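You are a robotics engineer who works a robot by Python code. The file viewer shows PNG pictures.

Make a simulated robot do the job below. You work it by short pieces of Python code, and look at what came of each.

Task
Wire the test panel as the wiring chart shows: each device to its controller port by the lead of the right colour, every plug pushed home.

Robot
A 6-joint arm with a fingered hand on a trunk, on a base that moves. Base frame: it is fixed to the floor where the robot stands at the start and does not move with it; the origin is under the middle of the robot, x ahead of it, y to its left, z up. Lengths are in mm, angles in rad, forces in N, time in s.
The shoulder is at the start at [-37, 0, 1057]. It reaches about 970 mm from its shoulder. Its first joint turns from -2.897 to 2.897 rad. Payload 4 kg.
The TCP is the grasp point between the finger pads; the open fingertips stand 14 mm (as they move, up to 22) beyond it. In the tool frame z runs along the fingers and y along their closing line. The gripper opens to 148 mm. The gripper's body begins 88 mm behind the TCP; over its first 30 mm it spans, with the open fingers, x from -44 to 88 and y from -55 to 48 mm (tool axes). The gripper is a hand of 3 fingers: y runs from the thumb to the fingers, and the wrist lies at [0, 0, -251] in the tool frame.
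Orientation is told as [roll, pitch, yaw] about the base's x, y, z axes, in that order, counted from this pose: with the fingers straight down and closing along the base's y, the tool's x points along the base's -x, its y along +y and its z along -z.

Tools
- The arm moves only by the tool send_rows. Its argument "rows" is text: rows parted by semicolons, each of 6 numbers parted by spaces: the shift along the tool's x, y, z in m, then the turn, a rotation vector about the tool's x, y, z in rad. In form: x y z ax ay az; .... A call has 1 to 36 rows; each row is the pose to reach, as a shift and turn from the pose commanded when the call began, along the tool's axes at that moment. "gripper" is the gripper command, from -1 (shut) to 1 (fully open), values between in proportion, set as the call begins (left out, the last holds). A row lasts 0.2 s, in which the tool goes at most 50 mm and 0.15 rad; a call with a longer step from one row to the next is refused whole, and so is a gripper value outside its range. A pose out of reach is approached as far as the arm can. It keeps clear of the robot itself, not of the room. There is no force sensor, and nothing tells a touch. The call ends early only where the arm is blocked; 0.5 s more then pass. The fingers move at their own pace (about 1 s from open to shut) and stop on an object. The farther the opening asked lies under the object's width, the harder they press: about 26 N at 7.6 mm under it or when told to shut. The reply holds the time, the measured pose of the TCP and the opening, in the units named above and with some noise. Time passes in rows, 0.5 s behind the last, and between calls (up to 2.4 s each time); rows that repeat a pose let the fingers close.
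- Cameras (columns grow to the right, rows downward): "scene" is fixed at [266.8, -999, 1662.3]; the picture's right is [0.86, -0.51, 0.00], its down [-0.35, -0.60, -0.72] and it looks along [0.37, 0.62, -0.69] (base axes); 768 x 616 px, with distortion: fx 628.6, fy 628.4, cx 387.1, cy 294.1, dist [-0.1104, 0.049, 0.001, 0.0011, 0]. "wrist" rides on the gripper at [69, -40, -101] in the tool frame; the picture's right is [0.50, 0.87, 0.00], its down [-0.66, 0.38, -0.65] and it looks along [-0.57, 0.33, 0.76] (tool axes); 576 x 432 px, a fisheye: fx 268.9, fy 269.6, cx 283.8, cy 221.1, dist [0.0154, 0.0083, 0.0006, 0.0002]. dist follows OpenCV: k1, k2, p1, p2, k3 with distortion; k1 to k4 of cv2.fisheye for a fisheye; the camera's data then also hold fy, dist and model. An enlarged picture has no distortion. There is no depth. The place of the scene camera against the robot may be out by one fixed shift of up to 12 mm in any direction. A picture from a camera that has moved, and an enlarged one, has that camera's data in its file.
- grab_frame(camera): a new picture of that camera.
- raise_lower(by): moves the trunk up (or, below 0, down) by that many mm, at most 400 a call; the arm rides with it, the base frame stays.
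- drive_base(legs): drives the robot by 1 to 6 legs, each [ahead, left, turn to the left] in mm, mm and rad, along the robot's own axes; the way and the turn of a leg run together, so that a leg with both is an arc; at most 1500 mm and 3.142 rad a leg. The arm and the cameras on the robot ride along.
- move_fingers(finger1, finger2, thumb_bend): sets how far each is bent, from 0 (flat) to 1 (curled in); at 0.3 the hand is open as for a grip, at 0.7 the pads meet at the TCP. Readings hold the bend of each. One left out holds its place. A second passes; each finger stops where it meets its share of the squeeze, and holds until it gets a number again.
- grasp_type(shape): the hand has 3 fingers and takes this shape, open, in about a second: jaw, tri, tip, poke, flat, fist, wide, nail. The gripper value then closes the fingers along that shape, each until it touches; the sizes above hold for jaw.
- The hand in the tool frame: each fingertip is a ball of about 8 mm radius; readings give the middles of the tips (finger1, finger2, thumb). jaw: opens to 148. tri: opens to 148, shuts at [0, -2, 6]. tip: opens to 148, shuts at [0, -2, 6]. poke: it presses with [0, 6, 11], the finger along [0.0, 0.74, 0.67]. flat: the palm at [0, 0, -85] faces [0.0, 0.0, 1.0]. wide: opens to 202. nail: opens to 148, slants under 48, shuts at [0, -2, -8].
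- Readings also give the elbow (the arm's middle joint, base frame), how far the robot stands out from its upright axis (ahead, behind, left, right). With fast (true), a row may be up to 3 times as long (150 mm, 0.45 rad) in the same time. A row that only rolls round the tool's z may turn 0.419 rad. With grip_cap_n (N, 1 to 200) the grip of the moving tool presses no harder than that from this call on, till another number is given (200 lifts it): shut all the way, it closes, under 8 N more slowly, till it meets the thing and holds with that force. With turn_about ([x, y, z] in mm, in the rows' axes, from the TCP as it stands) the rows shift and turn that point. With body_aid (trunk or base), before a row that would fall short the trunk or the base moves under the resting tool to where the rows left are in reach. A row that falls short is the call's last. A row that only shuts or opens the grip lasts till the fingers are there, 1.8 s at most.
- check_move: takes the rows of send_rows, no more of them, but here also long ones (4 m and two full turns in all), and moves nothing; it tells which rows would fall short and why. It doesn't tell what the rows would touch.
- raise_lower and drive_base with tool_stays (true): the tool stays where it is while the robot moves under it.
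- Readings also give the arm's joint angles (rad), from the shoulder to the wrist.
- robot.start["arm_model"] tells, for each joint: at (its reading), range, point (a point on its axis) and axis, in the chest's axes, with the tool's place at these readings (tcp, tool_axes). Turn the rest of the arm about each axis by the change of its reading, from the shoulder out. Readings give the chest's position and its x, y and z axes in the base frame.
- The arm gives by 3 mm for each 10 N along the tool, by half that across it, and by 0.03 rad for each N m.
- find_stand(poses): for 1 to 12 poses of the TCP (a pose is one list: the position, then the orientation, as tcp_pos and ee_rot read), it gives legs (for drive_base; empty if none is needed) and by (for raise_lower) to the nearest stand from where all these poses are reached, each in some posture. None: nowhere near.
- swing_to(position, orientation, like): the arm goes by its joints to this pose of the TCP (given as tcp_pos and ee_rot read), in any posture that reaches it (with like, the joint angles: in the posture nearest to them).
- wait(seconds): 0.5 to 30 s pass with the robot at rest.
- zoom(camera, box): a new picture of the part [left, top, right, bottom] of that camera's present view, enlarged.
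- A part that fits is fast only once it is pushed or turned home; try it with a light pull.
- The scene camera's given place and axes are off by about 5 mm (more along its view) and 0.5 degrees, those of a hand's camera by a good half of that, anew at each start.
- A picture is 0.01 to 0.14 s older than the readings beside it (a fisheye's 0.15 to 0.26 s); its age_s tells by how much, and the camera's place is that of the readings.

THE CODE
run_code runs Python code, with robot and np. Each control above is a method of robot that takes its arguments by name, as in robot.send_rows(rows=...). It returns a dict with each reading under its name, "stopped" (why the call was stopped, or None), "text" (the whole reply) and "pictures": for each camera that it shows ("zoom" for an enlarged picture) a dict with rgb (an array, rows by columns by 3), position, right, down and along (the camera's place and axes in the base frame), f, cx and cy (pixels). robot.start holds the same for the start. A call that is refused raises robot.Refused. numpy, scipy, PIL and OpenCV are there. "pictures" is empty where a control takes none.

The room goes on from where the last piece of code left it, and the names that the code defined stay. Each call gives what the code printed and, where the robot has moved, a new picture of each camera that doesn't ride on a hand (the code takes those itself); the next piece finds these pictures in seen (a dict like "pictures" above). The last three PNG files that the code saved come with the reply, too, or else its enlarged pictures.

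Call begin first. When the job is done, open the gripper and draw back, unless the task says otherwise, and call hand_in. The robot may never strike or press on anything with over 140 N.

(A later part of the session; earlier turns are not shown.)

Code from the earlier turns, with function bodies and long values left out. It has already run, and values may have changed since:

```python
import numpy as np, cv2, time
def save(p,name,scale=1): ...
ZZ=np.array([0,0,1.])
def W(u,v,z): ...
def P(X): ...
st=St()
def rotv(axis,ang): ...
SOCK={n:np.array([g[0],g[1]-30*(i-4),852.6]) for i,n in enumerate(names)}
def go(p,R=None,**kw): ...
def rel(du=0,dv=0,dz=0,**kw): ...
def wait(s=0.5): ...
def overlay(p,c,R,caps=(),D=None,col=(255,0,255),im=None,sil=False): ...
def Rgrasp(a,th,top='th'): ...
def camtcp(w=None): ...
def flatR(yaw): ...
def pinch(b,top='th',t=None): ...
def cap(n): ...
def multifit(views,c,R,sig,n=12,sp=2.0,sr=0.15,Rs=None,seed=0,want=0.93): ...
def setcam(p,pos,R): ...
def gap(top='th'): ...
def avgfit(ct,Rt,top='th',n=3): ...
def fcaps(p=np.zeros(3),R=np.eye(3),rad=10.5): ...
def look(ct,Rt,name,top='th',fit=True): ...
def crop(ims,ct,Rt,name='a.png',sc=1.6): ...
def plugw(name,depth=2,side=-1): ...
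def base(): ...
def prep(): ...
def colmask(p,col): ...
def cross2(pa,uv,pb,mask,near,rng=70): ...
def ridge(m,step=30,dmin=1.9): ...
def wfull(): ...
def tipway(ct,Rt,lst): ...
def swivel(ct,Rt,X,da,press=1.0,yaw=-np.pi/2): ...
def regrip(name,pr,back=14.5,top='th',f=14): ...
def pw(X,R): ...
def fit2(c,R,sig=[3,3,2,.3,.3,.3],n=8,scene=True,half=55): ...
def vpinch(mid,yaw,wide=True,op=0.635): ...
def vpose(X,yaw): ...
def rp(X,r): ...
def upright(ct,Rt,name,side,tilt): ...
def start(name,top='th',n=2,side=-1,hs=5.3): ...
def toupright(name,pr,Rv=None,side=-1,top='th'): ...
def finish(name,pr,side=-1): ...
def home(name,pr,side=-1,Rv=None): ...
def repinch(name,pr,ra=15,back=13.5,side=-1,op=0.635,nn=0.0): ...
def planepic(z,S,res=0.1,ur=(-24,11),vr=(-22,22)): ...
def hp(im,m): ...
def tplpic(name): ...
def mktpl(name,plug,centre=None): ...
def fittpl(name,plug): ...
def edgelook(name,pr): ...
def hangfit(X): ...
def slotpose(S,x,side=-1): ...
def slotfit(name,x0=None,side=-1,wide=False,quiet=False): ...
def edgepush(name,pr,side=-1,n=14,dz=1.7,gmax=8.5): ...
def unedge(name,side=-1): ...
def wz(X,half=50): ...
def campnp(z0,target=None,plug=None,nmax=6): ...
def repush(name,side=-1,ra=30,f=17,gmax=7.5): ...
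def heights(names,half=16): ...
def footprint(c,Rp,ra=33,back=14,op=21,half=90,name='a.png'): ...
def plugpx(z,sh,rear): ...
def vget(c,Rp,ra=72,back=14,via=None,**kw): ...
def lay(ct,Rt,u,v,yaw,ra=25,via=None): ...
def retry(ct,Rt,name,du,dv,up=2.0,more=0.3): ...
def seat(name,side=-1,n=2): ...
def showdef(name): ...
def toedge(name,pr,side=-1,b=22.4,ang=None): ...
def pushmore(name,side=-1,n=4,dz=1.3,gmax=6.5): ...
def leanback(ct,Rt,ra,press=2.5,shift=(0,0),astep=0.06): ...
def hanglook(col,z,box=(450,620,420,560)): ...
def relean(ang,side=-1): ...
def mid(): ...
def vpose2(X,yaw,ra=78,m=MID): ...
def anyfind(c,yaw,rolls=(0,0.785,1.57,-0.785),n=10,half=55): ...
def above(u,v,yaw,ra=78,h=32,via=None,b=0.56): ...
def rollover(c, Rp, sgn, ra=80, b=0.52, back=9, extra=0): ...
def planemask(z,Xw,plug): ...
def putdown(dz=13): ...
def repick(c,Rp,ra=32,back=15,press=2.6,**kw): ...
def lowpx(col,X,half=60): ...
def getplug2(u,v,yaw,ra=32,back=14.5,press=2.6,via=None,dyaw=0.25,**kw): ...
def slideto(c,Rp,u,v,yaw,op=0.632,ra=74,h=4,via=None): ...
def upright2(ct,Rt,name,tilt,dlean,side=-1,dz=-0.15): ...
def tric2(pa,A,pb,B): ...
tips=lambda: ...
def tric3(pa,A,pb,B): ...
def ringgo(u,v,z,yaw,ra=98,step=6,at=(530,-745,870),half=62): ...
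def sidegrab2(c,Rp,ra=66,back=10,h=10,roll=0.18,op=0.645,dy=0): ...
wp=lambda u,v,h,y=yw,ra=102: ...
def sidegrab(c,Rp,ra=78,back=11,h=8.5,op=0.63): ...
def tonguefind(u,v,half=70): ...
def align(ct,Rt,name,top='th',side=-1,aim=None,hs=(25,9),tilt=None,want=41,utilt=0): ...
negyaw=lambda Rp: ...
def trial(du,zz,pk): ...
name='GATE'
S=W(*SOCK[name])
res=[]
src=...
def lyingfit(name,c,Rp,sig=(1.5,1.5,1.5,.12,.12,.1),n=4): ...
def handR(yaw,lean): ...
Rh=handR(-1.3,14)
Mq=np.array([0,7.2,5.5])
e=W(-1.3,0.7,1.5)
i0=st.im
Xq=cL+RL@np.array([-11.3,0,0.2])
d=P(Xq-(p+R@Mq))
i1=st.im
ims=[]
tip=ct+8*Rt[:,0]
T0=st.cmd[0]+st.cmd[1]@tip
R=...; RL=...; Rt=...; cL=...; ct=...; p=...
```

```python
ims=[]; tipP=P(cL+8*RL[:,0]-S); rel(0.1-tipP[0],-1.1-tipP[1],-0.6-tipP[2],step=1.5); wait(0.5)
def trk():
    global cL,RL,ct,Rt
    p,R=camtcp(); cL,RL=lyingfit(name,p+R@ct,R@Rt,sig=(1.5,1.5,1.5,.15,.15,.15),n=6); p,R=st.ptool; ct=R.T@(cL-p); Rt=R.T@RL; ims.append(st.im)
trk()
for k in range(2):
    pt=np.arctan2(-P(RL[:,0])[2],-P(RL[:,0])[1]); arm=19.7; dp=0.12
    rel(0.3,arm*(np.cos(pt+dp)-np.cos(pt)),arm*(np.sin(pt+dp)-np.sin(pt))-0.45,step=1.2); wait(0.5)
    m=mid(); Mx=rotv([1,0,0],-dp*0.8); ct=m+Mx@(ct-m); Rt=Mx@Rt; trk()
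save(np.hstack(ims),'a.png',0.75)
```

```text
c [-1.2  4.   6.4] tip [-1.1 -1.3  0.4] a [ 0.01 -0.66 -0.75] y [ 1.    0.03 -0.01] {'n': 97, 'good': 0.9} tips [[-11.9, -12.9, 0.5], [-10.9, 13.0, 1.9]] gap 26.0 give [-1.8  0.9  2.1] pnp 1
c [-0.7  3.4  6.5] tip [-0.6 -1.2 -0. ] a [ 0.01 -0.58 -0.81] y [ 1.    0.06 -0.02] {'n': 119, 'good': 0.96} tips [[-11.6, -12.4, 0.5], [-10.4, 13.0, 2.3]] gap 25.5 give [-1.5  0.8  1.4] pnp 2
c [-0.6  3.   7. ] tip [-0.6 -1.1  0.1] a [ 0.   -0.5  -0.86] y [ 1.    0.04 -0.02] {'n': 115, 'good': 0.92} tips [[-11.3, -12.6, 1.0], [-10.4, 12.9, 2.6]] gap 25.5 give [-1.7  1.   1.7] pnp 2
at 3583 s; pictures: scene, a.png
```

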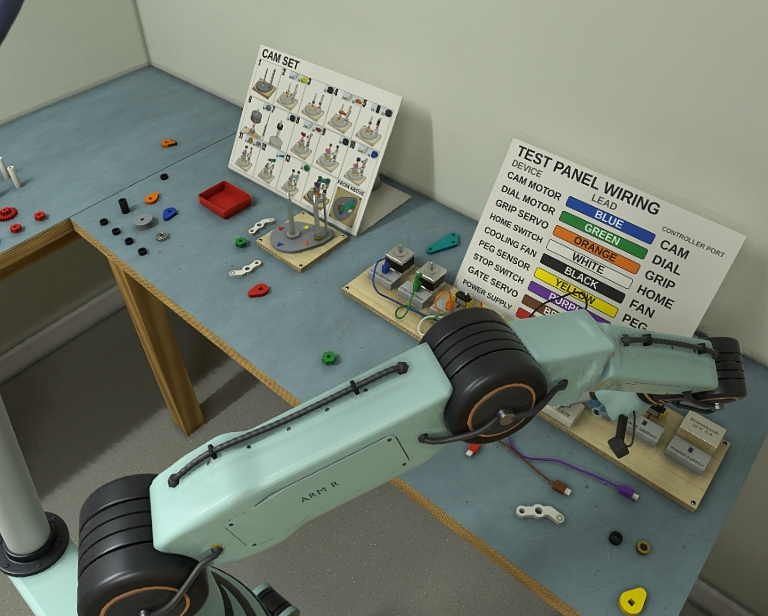

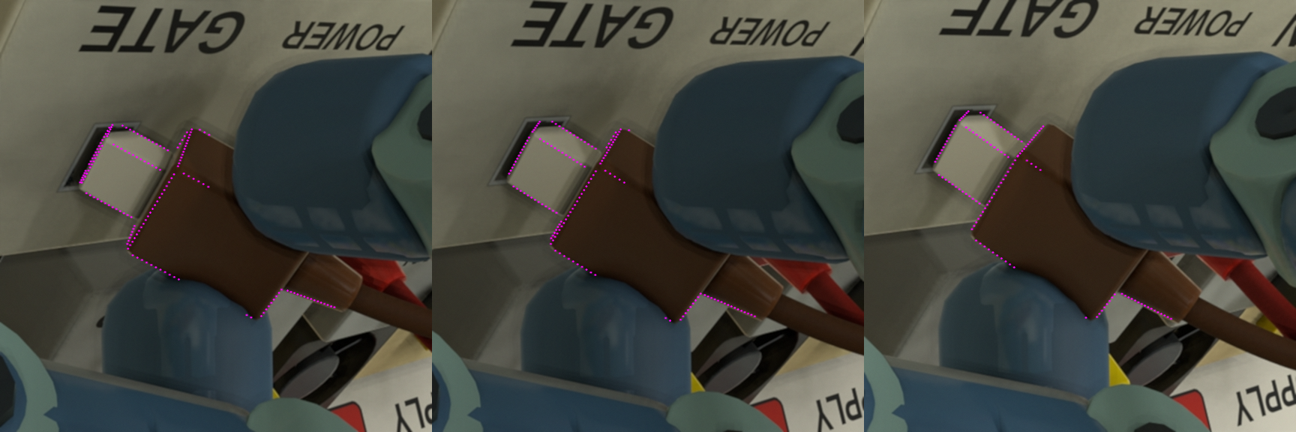

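```python
ims=[]
for k in range(4):
    pt=np.arctan2(-P(RL[:,0])[2],-P(RL[:,0])[1]); arm=19; dp=0.13
    rel(0.1,arm*(np.cos(pt+dp)-np.cos(pt)),arm*(np.sin(pt+dp)-np.sin(pt))-0.4,step=1.2); wait(0.5)
    m=mid(); Mx=rotv([1,0,0],-dp*0.8); ct=m+Mx@(ct-m); Rt=Mx@Rt; trk()
    if abs(P(cL+8*RL[:,0]-S)[1])>2.5: break
save(np.hstack(ims),'a.png',0.62)
```

```text
c [0.  2.8 7.3] tip [ 0.1 -0.7  0.1] a [ 0.   -0.43 -0.9 ] y [ 1.    0.02 -0.  ] {'n': 114, 'good': 0.96} tips [[-11.2, -13.2, 2.2], [-10.3, 12.3, 3.1]] gap 25.5 give [-1.8  1.4  1.9] pnp 2
c [1.5 2.5 7.1] tip [ 1.5 -0.1 -0.5] a [ 0.   -0.32 -0.95] y [ 1.    0.02 -0.  ] {'n': 109, 'good': 0.91} tips [[-11.0, -13.9, 3.5], [-10.3, 11.6, 4.5]] gap 25.5 give [-1.1  0.8  1.6] pnp 1
c [0.  0.7 8.7] tip [ 0.2 -0.9  0.9] a [ 0.03 -0.21 -0.98] y [1.   0.02 0.02] {'n': 109, 'good': 0.9} tips [[-10.7, -12.8, 2.2], [-9.3, 12.7, 3.2]] gap 25.5 give [-1.9  1.2  2. ] pnp 1
c [ 0.8 -0.2  8.6] tip [ 1.  -1.   0.6] a [ 0.03 -0.1  -0.99] y [1.   0.02 0.02] {'n': 103, 'good': 0.94} tips [[-10.8, -12.3, 2.2], [-9.2, 12.6, 3.4]] gap 25.0 give [-1.3  1.5  1.6] pnp 1
at 3589 s; pictures: scene, a.png
```

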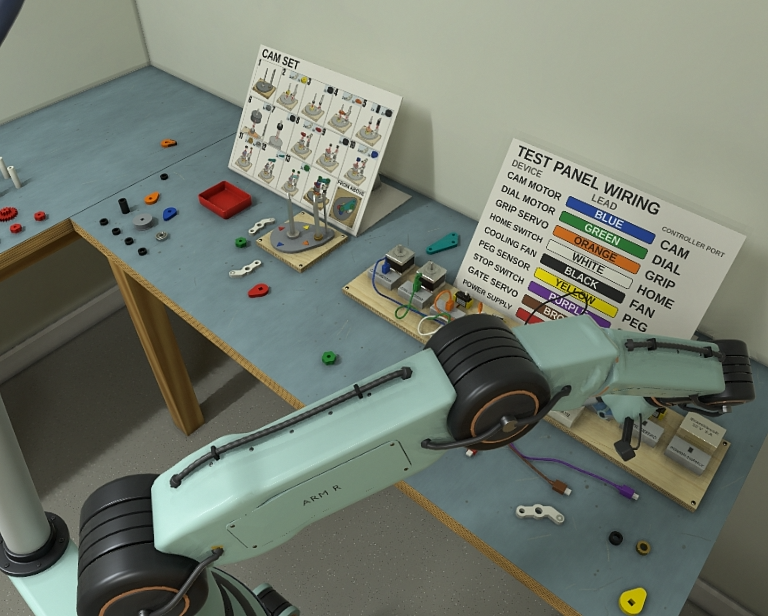

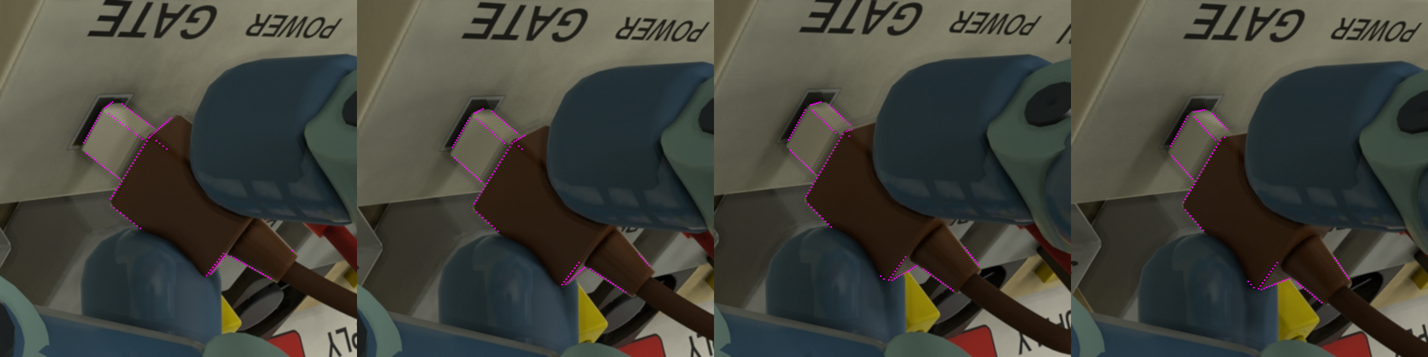

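```python
rel(-0.8,0,3.5,step=1.5); wait(0.5); ct,Rt=avgfit(ct,Rt,'th'); st.tpl=name; ct,Rt=look(ct,Rt,name,fit=False); ims=[st.im]
aim=(-0.5,-0.2)
for h in (2.2,1.4):
    rel((aim[0]-st.d[0])*0.8,(aim[1]-st.d[1])*0.8,h-st.d[2]); wait(0.5); ct,Rt=look(ct,Rt,name)
ims.append(st.im)
rel((aim[0]-st.d[0])*0.7,(aim[1]-st.d[1])*0.7,-0.2-st.d[2]); wait(0.5); look(ct,Rt,name,fit=False); ims.append(st.im)
rel(0,0,-1.2); wait(0.5); look(ct,Rt,name,fit=False); ims.append(st.im); crop(ims,ct,Rt)
```

```text
avgfit [-0.43 -2.34 11.45] sd [0.04 0.   0.07] {'n': 124, 'good': 0.93} tips in plug frame [[-10.5, -13.2, 0.1], [-9.6, 12.9, 3.0]]
tip [-0.53 -6.33  4.55] diff [-1.58  0.74  2.01] lean [ 0.021 -0.299] tw 0.054 moved [0.23 0.12 0.15] 0.85 pnp 2 0.01 (True, 0.95)
tip [-0.23 -1.76  1.6 ] diff [-1.3   0.4   1.41] lean [ 0.022 -0.299] tw 0.053 moved [0.22 0.1  0.18] 0.88 pnp 2 0.0 (True, 0.97)
tip [-0.48  0.09  1.39] diff [-1.34  1.01  1.41] lean [ 0.021 -0.298] tw 0.053 moved [0.23 0.11 0.18] 0.88 pnp 3 0.04 (True, 0.95)
tip [-0.61 -0.03  0.5 ] diff [-1.45  1.09  2.11] lean [ 0.021 -0.3  ] tw 0.053 moved [0.62 0.46 0.33] 0.83 pnp 3 0.02 (True, 0.97)
tip [-0.71 -0.18 -0.06] diff [-1.55  0.95  2.75] lean [ 0.021 -0.298] tw 0.054 moved [0.54 0.37 0.13] 0.83 pnp 2 0.0 (True, 0.96)
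at 3594 s; pictures: scene, a.png
```

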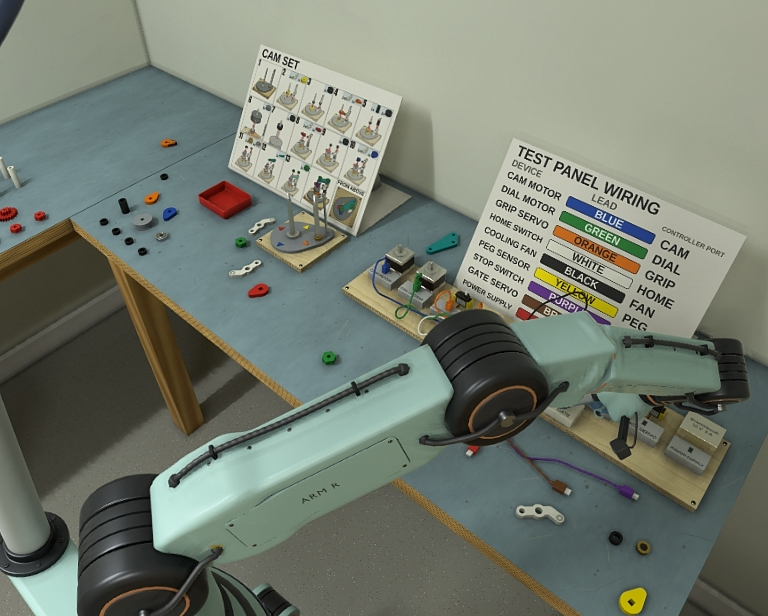

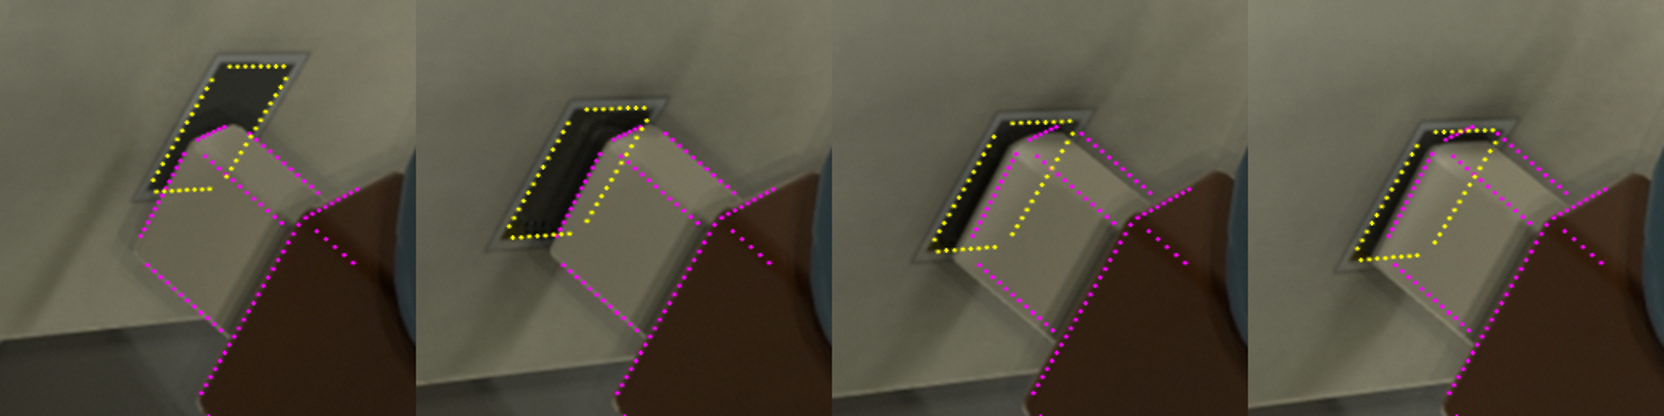

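```python
rel(0,0,3.0,step=1.5); wait(0.5); ct,Rt=look(ct,Rt,name); ims=[]
aim=(-0.75,-1.1)
for h in (1.5,):
    rel((aim[0]-st.d[0])*0.9,(aim[1]-st.d[1])*0.9,h-st.d[2]); wait(0.5); ct,Rt=look(ct,Rt,name)
ims.append(st.im)
rel((aim[0]-st.d[0])*0.7,(aim[1]-st.d[1])*0.7,0.1-st.d[2]); wait(0.5); look(ct,Rt,name,fit=False); ims.append(st.im)
rel(0,0,-1.2); wait(0.5); look(ct,Rt,name,fit=False); ims.append(st.im); crop(ims,ct,Rt)
```

```text
tip [-0.96 -0.27  2.36] diff [-1.81  0.85  2.17] lean [ 0.022 -0.299] tw 0.054 moved [0.04 0.06 0.22] 0.88 pnp 3 0.01 (True, 0.93)
tip [-0.34 -0.49  0.88] diff [-1.7   1.61  2.01] lean [ 0.017 -0.323] tw 0.052 moved [0.55 0.49 0.46] 0.83 pnp 3 0.04 (True, 0.96)
tip [-0.44 -1.89  0.03] diff [-1.51  0.63  1.95] lean [ 0.016 -0.323] tw 0.053 moved [0.92 0.69 0.51] 0.85 pnp 2 0.0 (True, 0.96)
tip [-0.74 -1.88 -0.55] diff [-1.81  0.65  2.57] lean [ 0.018 -0.323] tw 0.052 moved [1.03 0.83 0.64] 0.78 pnp 2 0.01 (True, 0.97)
at 3600 s; pictures: scene, a.png
```

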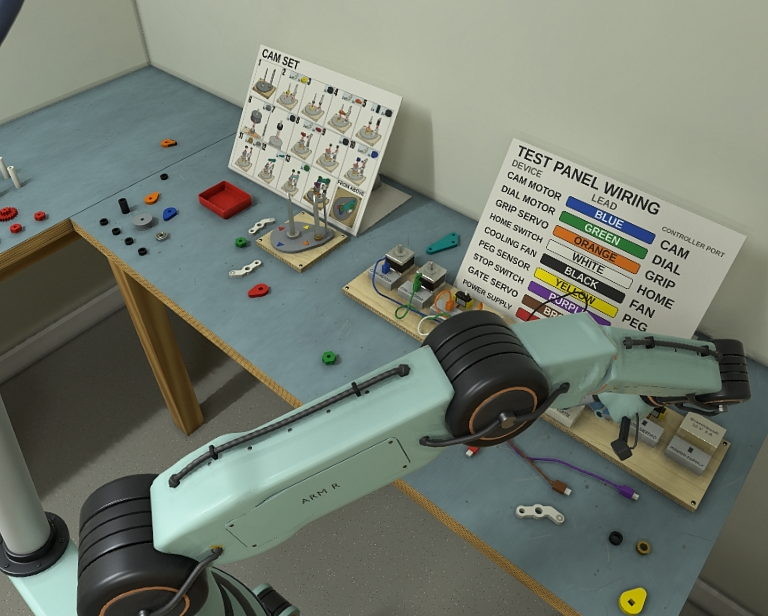

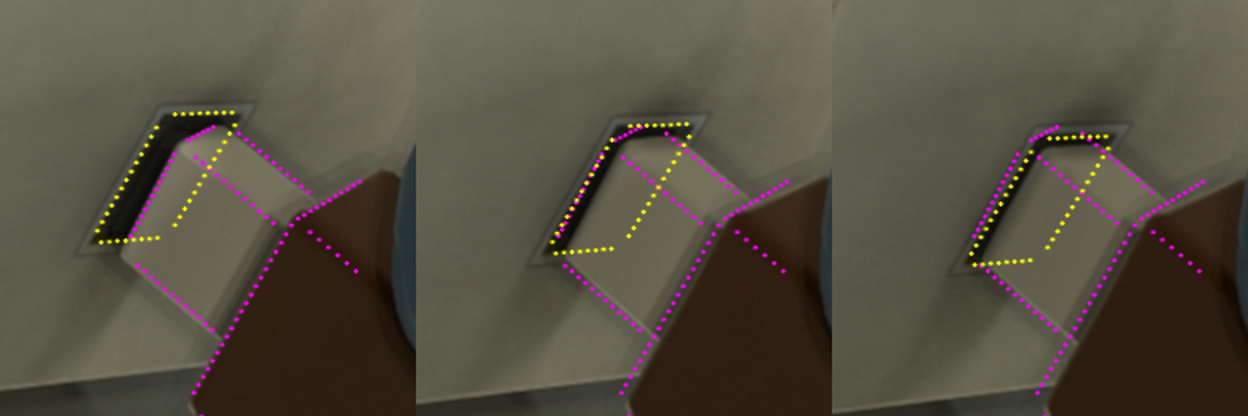

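```python
rel(0,0,4.5,step=1.5); wait(0.5); ct,Rt=look(ct,Rt,name); ims=[]
rayt=st.Rm.T@W(*st.ray); print(st.ray); ct=ct+1.4*rayt
aim=(-0.25,-0.35)
ct,Rt=look(ct,Rt,name,fit=False)
for h in (2.8,1.8):
    rel((aim[0]-st.d[0])*0.85,(aim[1]-st.d[1])*0.85,h-st.d[2]); wait(0.5); look(ct,Rt,name,fit=False)
ims.append(st.im)
rel((aim[0]-st.d[0])*0.6,(aim[1]-st.d[1])*0.6,0.1-st.d[2]); wait(0.5); look(ct,Rt,name,fit=False); ims.append(st.im)
rel(0,0,-1.2); wait(0.5); look(ct,Rt,name,fit=False); ims.append(st.im); crop(ims,ct,Rt)
```

```text
tip [-0.76 -1.78  3.05] diff [-1.82  0.74  1.66] lean [ 0.018 -0.324] tw 0.051 moved [0.29 0.21 0.11] 0.85 pnp 3 0.01 (True, 0.95)
[ 0.528  0.671 -0.521]
tip [-0.02 -0.85  2.32] diff [-1.83  0.74  1.66] lean [ 0.018 -0.324] tw 0.051 moved [0.33 0.29 0.25] 0.86 pnp 3 0.01 (True, 0.94)
tip [ 0.01 -0.84  3.23] diff [-1.6   0.32  2.09] lean [ 0.018 -0.325] tw 0.05 moved [0.34 0.29 0.26] 0.84 pnp 3 0.02 (True, 0.95)
tip [ 0.51 -0.55  1.58] diff [-0.88  0.2   1.87] lean [ 0.019 -0.323] tw 0.05 moved [0.33 0.28 0.25] 0.84 pnp 3 0.01 (True, 0.96)
tip [-0.43  0.18  0.41] diff [-1.37  0.81  2.18] lean [ 0.019 -0.323] tw 0.051 moved [0.26 0.23 0.17] 0.88 pnp 3 0.01 (True, 0.96)
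tip [-0.63  0.03 -0.84] diff [-1.57  0.66  2.13] lean [ 0.018 -0.323] tw 0.053 moved [0.41 0.38 0.34] 0.89 pnp 2 0.01 (True, 0.96)
at 3605 s; pictures: scene, a.png
```

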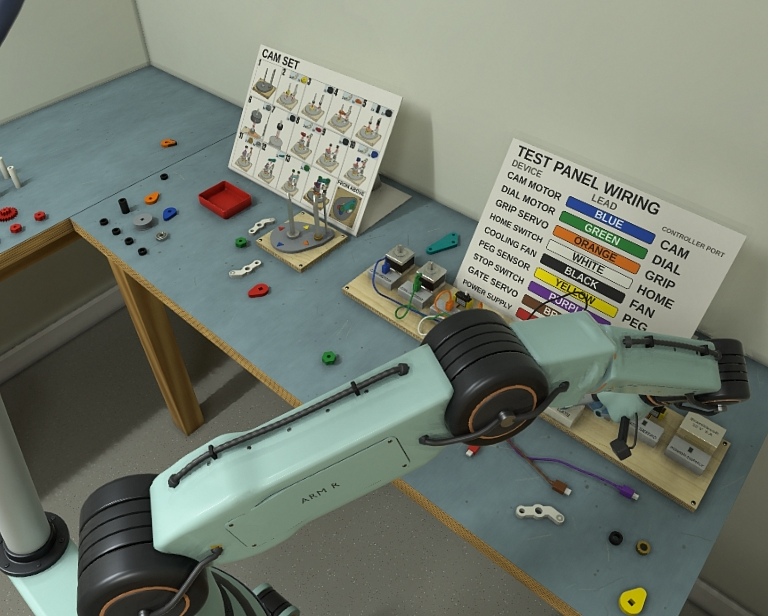

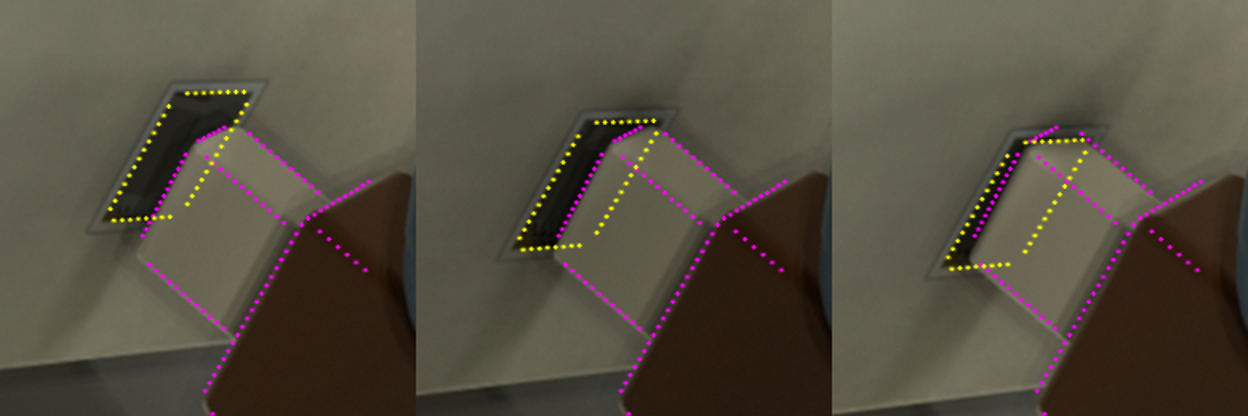

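```python
ct,Rt=upright2(ct,Rt,name,0.3,1,dz=-0.22); pr=slotfit(name,[0,-0.05,1.5,0,0,0],-1); save(st.im,'a.png')
```

```text
tip [-0.42 -0.12 -0.29] diff [-1.36  0.6   2.06] lean [ 0.034 -0.252] tw 0.052 moved [0.65 0.6  0.6 ] 0.84 pnp 2 0.0 (True, 0.96)
tip [-0.28  0.36 -0.34] diff [-1.1   0.84  2.26] lean [ 0.031 -0.194] tw 0.038 moved [0.45 0.3  0.07] 0.93 pnp 2 0.01 (True, 0.95)
tip [-0.35  0.24 -0.47] diff [-1.22  0.99  2.2 ] lean [ 0.034 -0.145] tw 0.035 moved [0.16 0.16 0.15] 0.95 pnp 2 0.0 (True, 0.96)
tip [-0.46  0.03 -0.17] diff [-1.35  0.88  2.27] lean [ 0.033 -0.096] tw 0.034 moved [0.36 0.35 0.35] 0.96 pnp 2 0.0 (True, 0.96)
tip [-0.4  -0.02  0.01] diff [-1.34  0.67  2.44] lean [ 0.042 -0.032] tw 0.027 moved [0.39 0.3  0.13] 0.89 pnp 2 0.01 (True, 0.96)
GATE h 7.7 lean [ 0.03 -0.06] tw 0.02 off [-0.1  0.2] sc 0.65 pin [-10.7  -1.2   3.6] gap 26.6 give [-1.4  0.6  2.4] pnp 2
at 3610 s; pictures: scene, b.png, a.png
```

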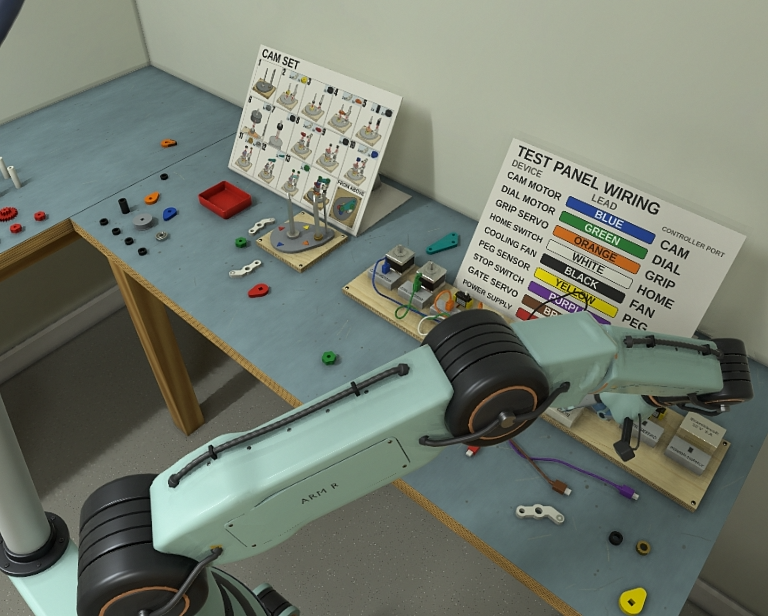

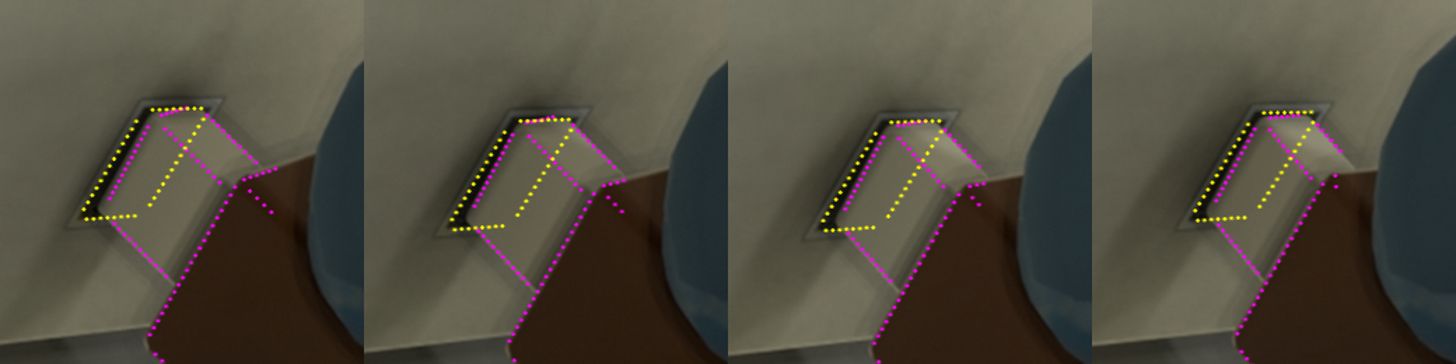

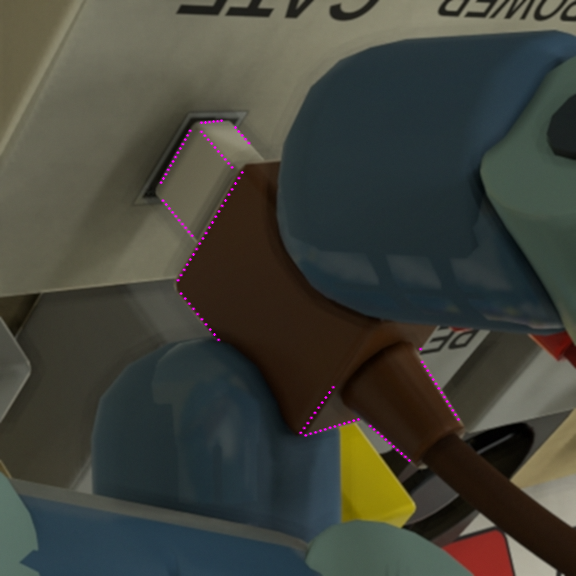

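```python
ims=[]
for d in [(0.9,-0.4,0),(-1.7,-0.2,-0.2),(0.8,0,-0.3)]:
    rel(*d,step=1); wait(0.5); pr=slotfit(name,st.x*[1,1,1,1,1,1],-1); ims.append(wz(S+ZZ*3,16)['rgb'])
save(np.hstack(ims),'a.png',0.75)
```

```text
GATE h 7.0 lean [-0.01 -0.1 ] tw 0.04 off [0.1 0.1] sc 0.69 pin [-10.7  -1.8   4.3] gap 26.6 give [-1.8  0.9  2. ] pnp 2
GATE h 7.3 lean [ 0.03 -0.05] tw 0.03 off [0.2 0.1] sc 0.69 pin [-10.6  -1.6   4. ] gap 26.6 give [-0.6  0.7  2.2] pnp 2
GATE h 7.0 lean [ 0.01 -0.08] tw 0.04 off [0.2 0.1] sc 0.69 pin [-10.8  -2.    4.5] gap 26.6 give [-1.4  0.6  2.5] pnp 2
at 3614 s; pictures: scene, a.png
```

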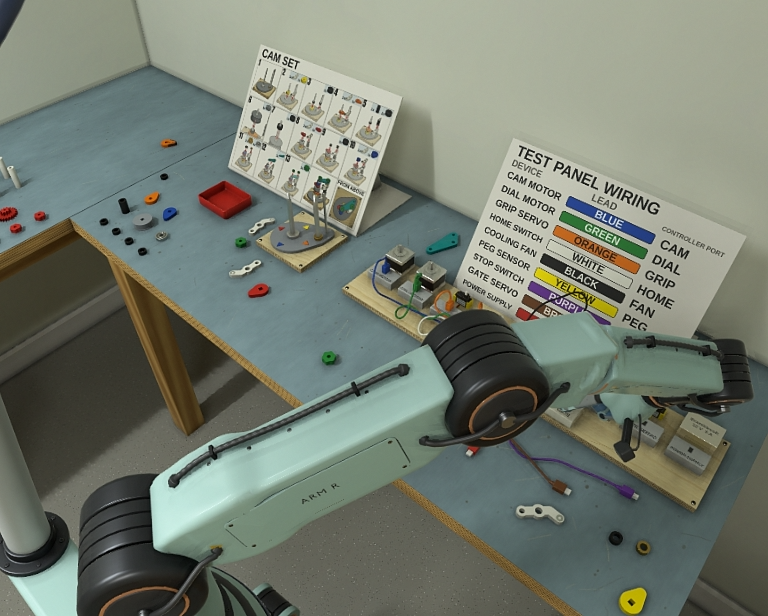

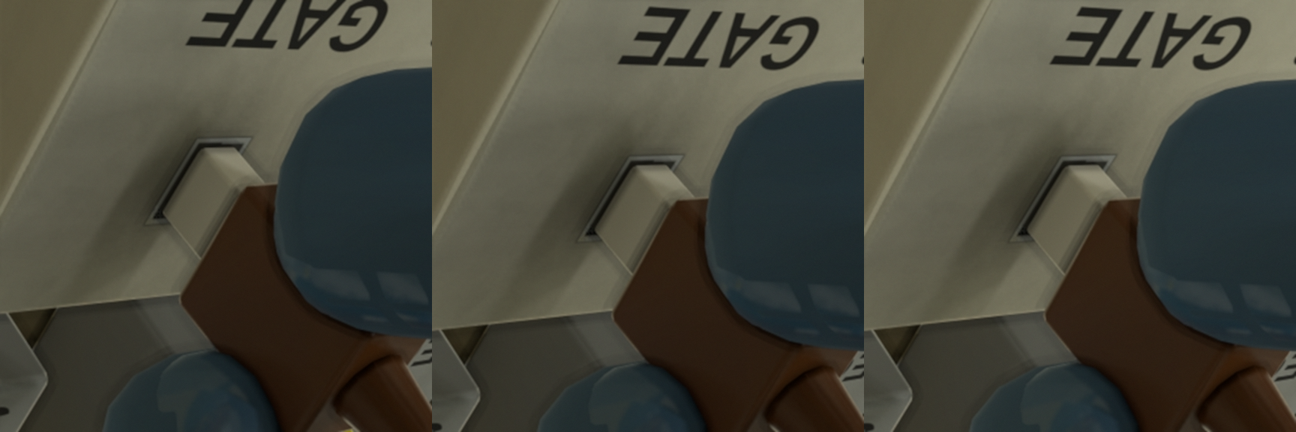

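```python
cap(14); pinch(0.76); wait(0.5); ims=[]
for i in range(3):
    l=st.lean; rel(np.clip(l[0]*10,-1,1),np.clip(l[1]*10,-1,1),-0.9,step=1.5); wait(0.5); pr=slotfit(name,st.x*[.5,.5,1,1,1,1],-1); ims.append(st.im)
save(np.hstack(ims),'a.png',0.75)
```

```text
GATE h 6.1 lean [-0.05 -0.08] tw 0.02 off [-0.1  0.3] sc 0.71 pin [-10.2  -1.7   4.6] gap 25.0 give [-1.1  1.1  2.6] pnp 2
GATE h 5.7 lean [-0.04 -0.01] tw 0.05 off [-0.1  0.3] sc 0.78 pin [-10.1  -2.    4.8] gap 25.0 give [-0.9  0.5  2.6] pnp 2
GATE h 5.6 lean [-0.04 -0.  ] tw 0.05 off [-0.1  0.4] sc 0.78 pin [-10.1  -2.1   4.8] gap 25.0 give [-0.6  0.5  3.3] pnp 2
at 3619 s; pictures: scene, a.png
```

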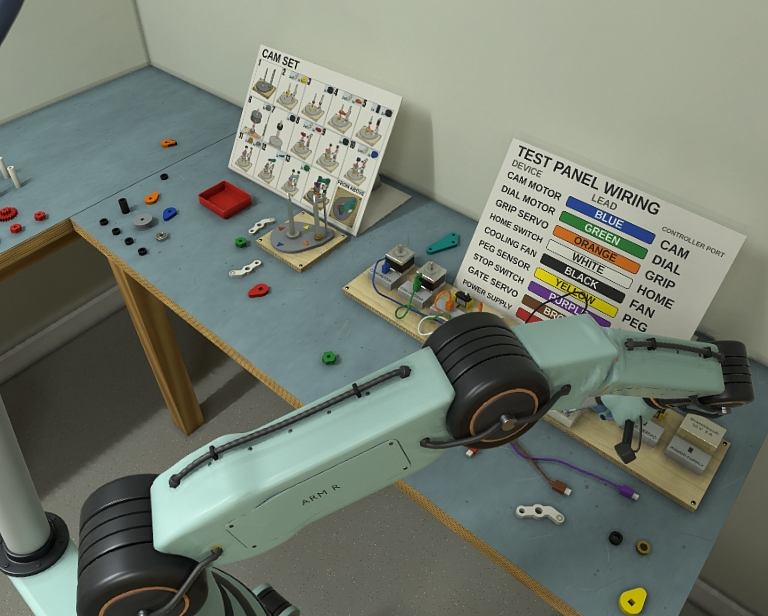

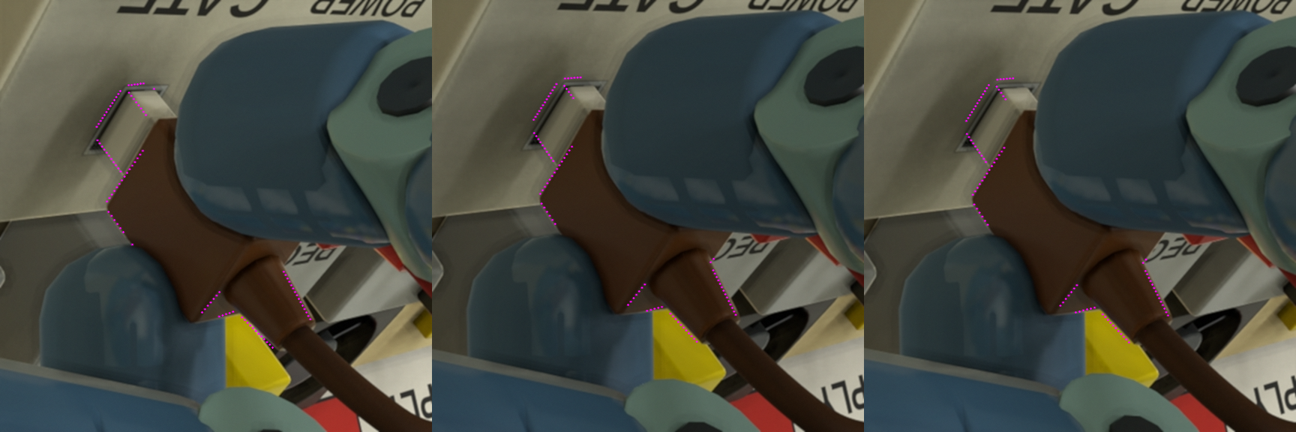

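```python
cap(20); pinch(0.76); wait(0.5); ims=[]; pr=slotfit(name,st.x,-1)
for i in range(5):
    l=st.lean; rel(np.clip(l[0]*8,-0.7,0.7),np.clip(l[1]*10,-1,1),-0.9,step=1.5); wait(0.5); pr=slotfit(name,st.x*[.5,.5,1,1,1,1],-1); ims.append(st.im)
    if st.pin[0]>-7.5 or gap()<23 or st.h<1 or abs(st.lean).max()>0.15: break
save(np.hstack(ims[-3:]),'a.png',0.75)
```

```text
GATE h 5.9 lean [0.   0.06] tw 0.06 off [-0.1  0.2] sc 0.78 pin [-10.2  -1.7   4.1] gap 25.2 give [-0.6  0.6  3.3] pnp 2
GATE h 5.6 lean [0.01 0.04] tw 0.08 off [-0.1  0.3] sc 0.77 pin [-10.1  -2.1   4.1] gap 25.2 give [-1.2  0.3  3.8] pnp 2
GATE h 5.3 lean [-0.    0.03] tw 0.09 off [-0.   0.3] sc 0.77 pin [-9.7 -2.3  4.2] gap 25.2 give [-1.1  0.1  4.2] pnp 2
GATE h 4.9 lean [0.03 0.06] tw 0.06 off [0.  0.2] sc 0.77 pin [-9.5 -1.6  3.4] gap 25.2 give [-1.   0.1  4.4] pnp 2
GATE h 4.1 lean [ 0.01 -0.  ] tw 0.08 off [0.2 0.2] sc 0.79 pin [-9.7 -2.2  3.9] gap 25.2 give [-1.3 -0.1  4.8] pnp 2
GATE h 4.1 lean [0.03 0.05] tw 0.07 off [0.2 0.2] sc 0.8 pin [-9.4 -1.6  3.5] gap 25.2 give [-1.1 -0.3  5.3] pnp 2
at 3626 s; pictures: scene, a.png
```

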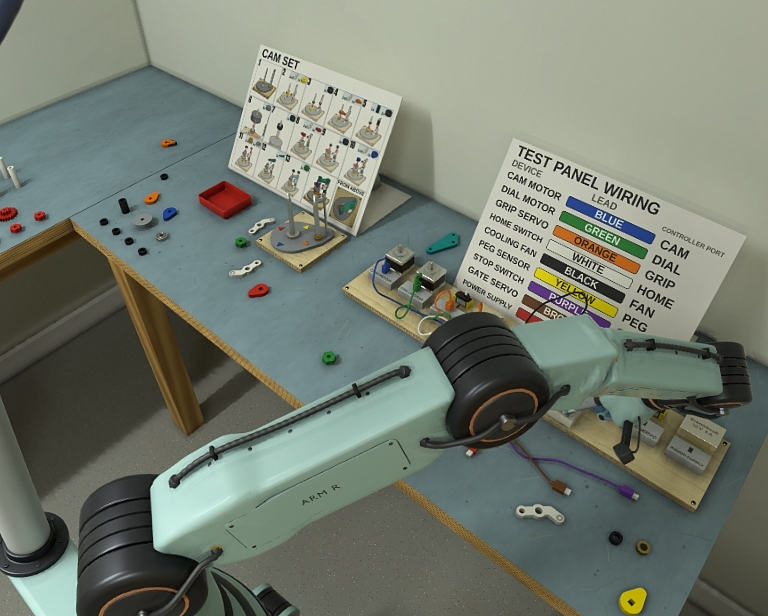

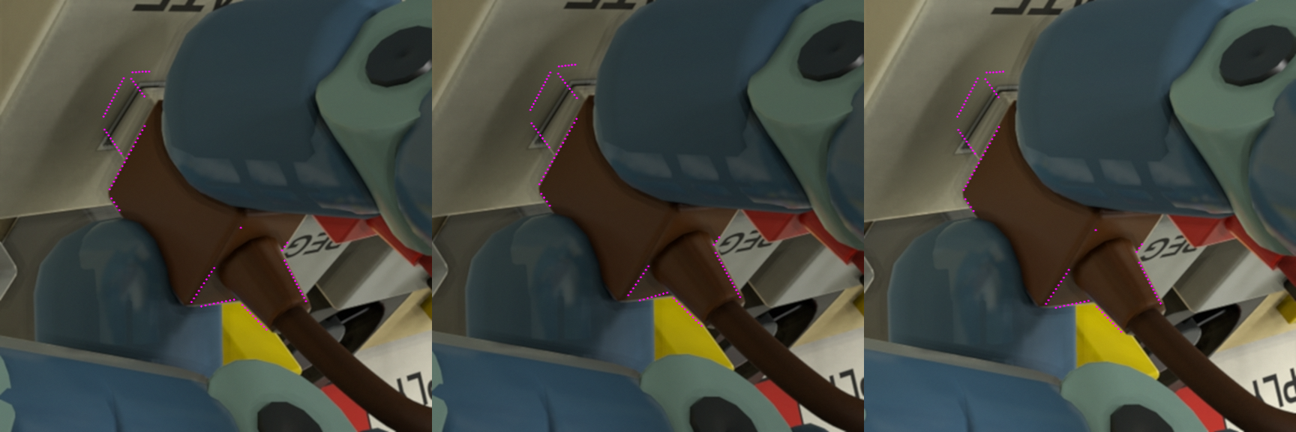

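```python
ims=[]
for i in range(5):
    l=st.lean if st.h>1.5 else np.zeros(2); rel(np.clip(l[0]*8,-0.7,0.7),np.clip(l[1]*10,-1,1),-1.0,step=1.5); wait(0.5); pr=slotfit(name,st.x*[.5,.5,1,1,1,1],-1); ims.append(st.im)
    if st.pin[0]>-7.3 or gap()<23 or st.h<0.6 or abs(st.lean).max()>0.15: break
save(np.hstack(ims[-3:]),'a.png',0.75)
```

```text
GATE h 3.6 lean [0.03 0.05] tw 0.05 off [0.2 0.1] sc 0.79 pin [-8.9 -1.6  3.4] gap 25.2 give [-1.3 -0.7  5.3] pnp 2
GATE h 3.5 lean [ 0.02 -0.01] tw 0.04 off [-0.1  0.6] sc 0.81 pin [-8.2 -3.2  5.2] gap 23.9 give [-2.6 -0.5  6.5] pnp 1
GATE h 3.2 lean [0.05 0.05] tw 0.01 off [0.  0.2] sc 0.75 pin [-5.9 -1.9  3.9] gap 23.9 give [-1.7 -0.   4.5] pnp 1
at 3629 s; pictures: scene, a.png
```

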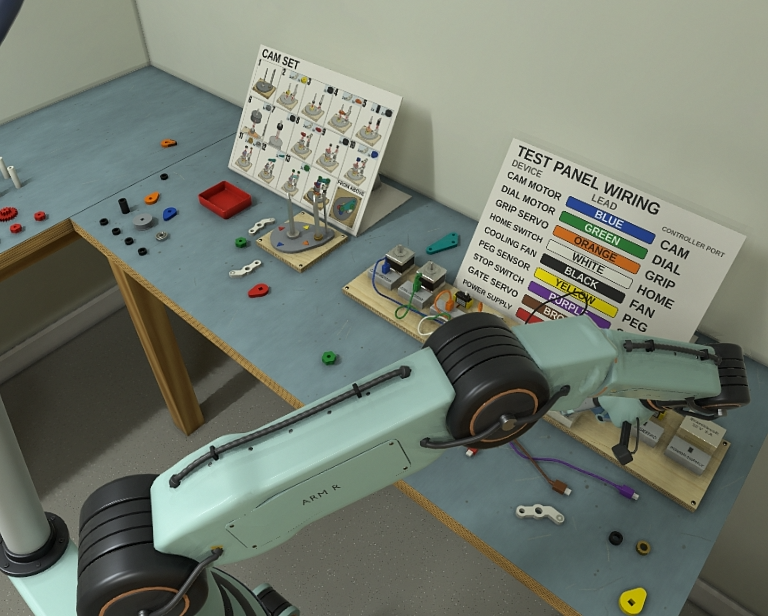

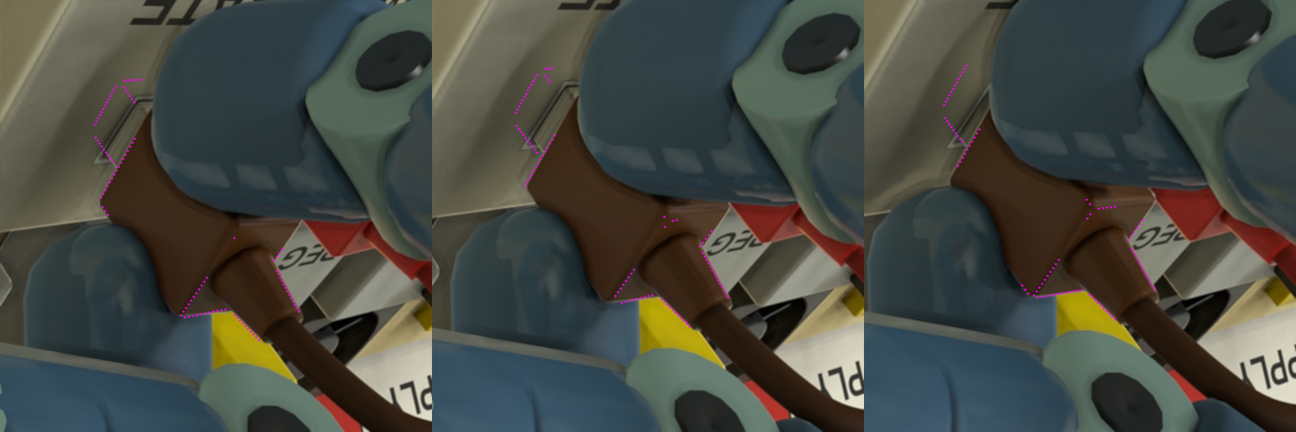

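```python
import time
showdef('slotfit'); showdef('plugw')
pr=slotfit(name,st.x,-1); save(st.im,'a.png')
```

```text
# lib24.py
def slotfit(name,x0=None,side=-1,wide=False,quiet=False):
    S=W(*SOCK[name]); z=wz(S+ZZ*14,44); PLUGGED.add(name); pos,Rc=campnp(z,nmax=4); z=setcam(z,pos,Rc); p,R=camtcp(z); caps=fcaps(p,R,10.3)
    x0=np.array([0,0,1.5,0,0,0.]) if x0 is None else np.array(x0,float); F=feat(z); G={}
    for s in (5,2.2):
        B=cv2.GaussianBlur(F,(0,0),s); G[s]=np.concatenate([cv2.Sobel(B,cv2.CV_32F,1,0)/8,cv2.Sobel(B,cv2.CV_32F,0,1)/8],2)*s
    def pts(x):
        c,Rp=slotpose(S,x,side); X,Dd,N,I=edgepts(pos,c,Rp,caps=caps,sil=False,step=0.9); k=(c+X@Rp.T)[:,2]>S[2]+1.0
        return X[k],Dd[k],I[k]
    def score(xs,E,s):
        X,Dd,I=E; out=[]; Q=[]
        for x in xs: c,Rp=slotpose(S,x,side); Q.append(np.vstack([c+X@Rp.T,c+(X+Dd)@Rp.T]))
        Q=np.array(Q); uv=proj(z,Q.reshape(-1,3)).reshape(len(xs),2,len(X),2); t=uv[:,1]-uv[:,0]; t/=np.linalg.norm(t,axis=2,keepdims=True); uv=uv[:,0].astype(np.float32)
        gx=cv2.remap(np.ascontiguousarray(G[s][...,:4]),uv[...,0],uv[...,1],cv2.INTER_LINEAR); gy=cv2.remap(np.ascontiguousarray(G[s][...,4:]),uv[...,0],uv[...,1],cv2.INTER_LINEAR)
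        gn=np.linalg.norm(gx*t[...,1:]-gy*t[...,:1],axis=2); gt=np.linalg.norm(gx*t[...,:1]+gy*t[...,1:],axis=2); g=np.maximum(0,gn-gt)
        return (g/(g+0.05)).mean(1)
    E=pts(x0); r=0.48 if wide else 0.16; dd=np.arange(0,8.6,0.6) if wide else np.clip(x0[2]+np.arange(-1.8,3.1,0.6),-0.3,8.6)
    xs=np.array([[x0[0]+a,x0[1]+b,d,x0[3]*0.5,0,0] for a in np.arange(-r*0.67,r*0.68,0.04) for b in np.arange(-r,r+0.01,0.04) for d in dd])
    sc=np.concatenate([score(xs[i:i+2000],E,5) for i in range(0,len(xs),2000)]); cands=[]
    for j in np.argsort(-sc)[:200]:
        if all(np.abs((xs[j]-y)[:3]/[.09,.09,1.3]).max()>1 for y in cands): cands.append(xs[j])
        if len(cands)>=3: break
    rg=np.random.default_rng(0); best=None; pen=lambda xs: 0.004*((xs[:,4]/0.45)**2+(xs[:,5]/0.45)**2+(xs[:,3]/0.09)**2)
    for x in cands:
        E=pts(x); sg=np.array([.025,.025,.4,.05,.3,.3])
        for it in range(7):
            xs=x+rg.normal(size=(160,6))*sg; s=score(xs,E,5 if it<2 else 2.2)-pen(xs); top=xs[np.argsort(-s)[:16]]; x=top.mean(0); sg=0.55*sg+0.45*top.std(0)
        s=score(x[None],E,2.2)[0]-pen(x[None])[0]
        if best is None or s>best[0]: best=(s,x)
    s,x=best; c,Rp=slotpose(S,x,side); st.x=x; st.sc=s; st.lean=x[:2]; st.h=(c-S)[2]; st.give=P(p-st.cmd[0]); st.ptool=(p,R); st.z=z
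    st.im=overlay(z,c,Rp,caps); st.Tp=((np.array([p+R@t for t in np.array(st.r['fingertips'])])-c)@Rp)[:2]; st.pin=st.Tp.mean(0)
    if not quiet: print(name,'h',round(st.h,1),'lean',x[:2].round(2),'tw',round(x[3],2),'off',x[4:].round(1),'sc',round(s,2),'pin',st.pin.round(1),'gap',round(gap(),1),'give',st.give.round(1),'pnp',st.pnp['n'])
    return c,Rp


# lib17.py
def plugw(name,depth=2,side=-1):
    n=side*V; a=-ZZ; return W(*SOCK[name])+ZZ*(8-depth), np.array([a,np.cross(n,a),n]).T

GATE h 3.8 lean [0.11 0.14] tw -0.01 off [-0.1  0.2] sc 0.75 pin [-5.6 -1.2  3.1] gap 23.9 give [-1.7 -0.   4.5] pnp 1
at 3629 s; pictures: a.png
```

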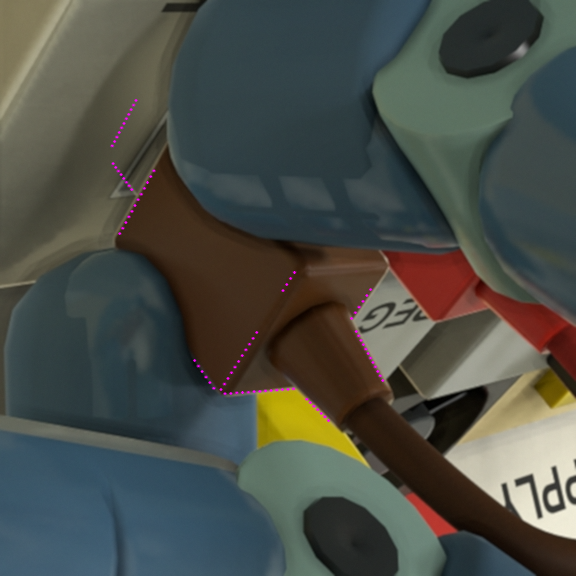

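```python
g=st.give[2]; rel(0,0,2.6,step=2); wait(0.5); pr=slotfit(name,st.x*[.5,.5,1,1,1,1],-1); ims=[st.im]
cap(10); pinch(0.652); wait(0.5); pr=slotfit(name,None,-1,wide=True); ims.append(st.im); save(np.hstack(ims),'a.png')
```

```text
GATE h 2.9 lean [0.03 0.02] tw 0.03 off [ 0.3 -0. ] sc 0.8 pin [-7.  -1.7  3.6] gap 23.1 give [-0.8  0.8  2.4] pnp 1
GATE h 3.7 lean [0.1  0.09] tw -0.0 off [-0.1  0.4] sc 0.69 pin [-7.  -0.1 -2.9] gap 29.8 give [-1.4  1.   2.4] pnp 2
at 3632 s; pictures: scene, a.png
```

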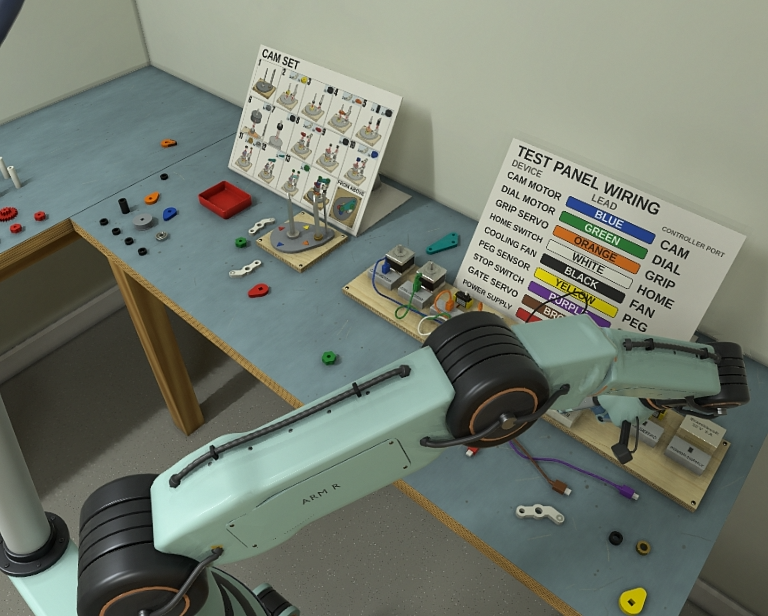

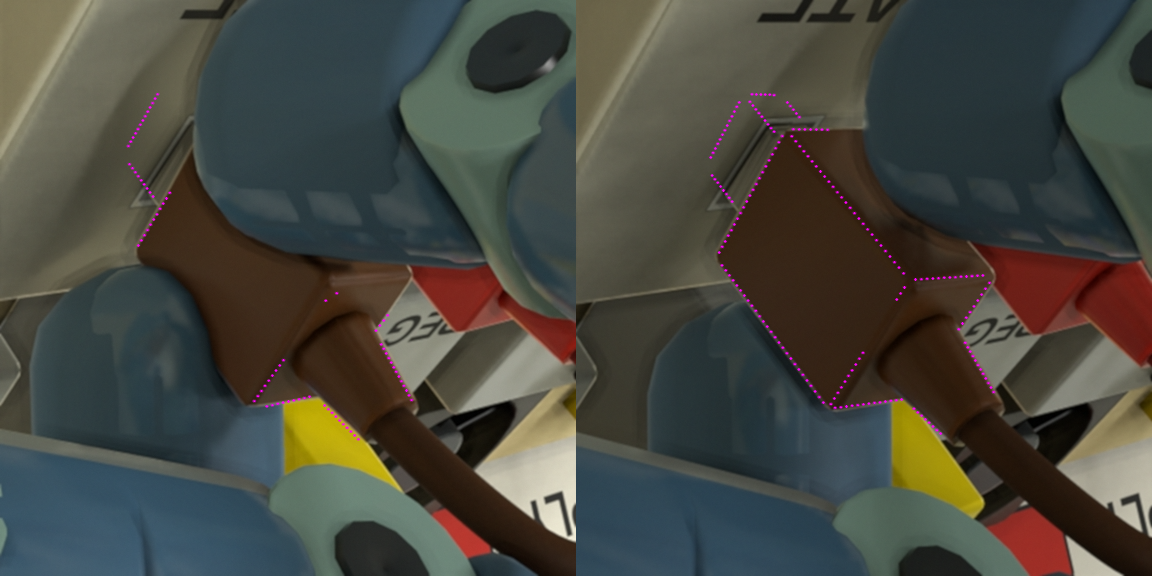

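```python
def toedge2(name,h,side=-1,b=22.4,ang=38):
    S=W(*SOCK[name]); c,Rp=plugw(name,8-h,side)
    R1=Rp@Rgrasp(np.array([1.,0,0]),np.radians(90-ang)); M=np.array([0,4.6,4.3]); e=W(st.give[0],st.give[1],1.0)
    X=c+Rp@np.array([-b,0,0.3])-e
    go(X-R1@M,R1,step=3,astep=0.05); wait(0.5); pr=slotfit(name,None,side,wide=True); ims=[st.im]
    for it in range(2):
        p,R=st.ptool; c,Rp=pr; d=P(c+Rp@np.array([-b,0,0.8])-(p+R@M)); print('   want',d.round(1))
        d[0]=0 if abs(d[0])<4.5 else d[0]*0.3
        if np.linalg.norm(d)<1.2: break
        if np.abs(st.lean).max()>0.45 or st.sc<0.35: save(np.hstack(ims),'a.png'); raise RuntimeError('check the plug')
        rel(*d,step=2); wait(0.5)
        if np.linalg.norm(d)<3.5: break
        pr=slotfit(name,st.x,side)
    cap(6); pinch(0.76); wait(0.5); pr=slotfit(name,st.x,side); ims.append(st.im); save(np.hstack(ims),'b.png',0.8); return pr
pr=toedge2(name,3.4)
```

```text
GATE h 2.8 lean [-0.02 -0.03] tw -0.06 off [0.1 0.1] sc 0.72 pin [-25.4  -1.   -2.9] gap 29.8 give [-1.5  0.7  2.3] pnp 3
   want [ 0.7  0.7 -1.9]
GATE h 3.8 lean [-0.    0.07] tw -0.05 off [ 0.3 -0.1] sc 0.76 pin [-23.    0.5  -2.3] gap 20.0 give [-0.8  0.9  2.5] pnp 3
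at 3638 s; pictures: scene, b.png
```

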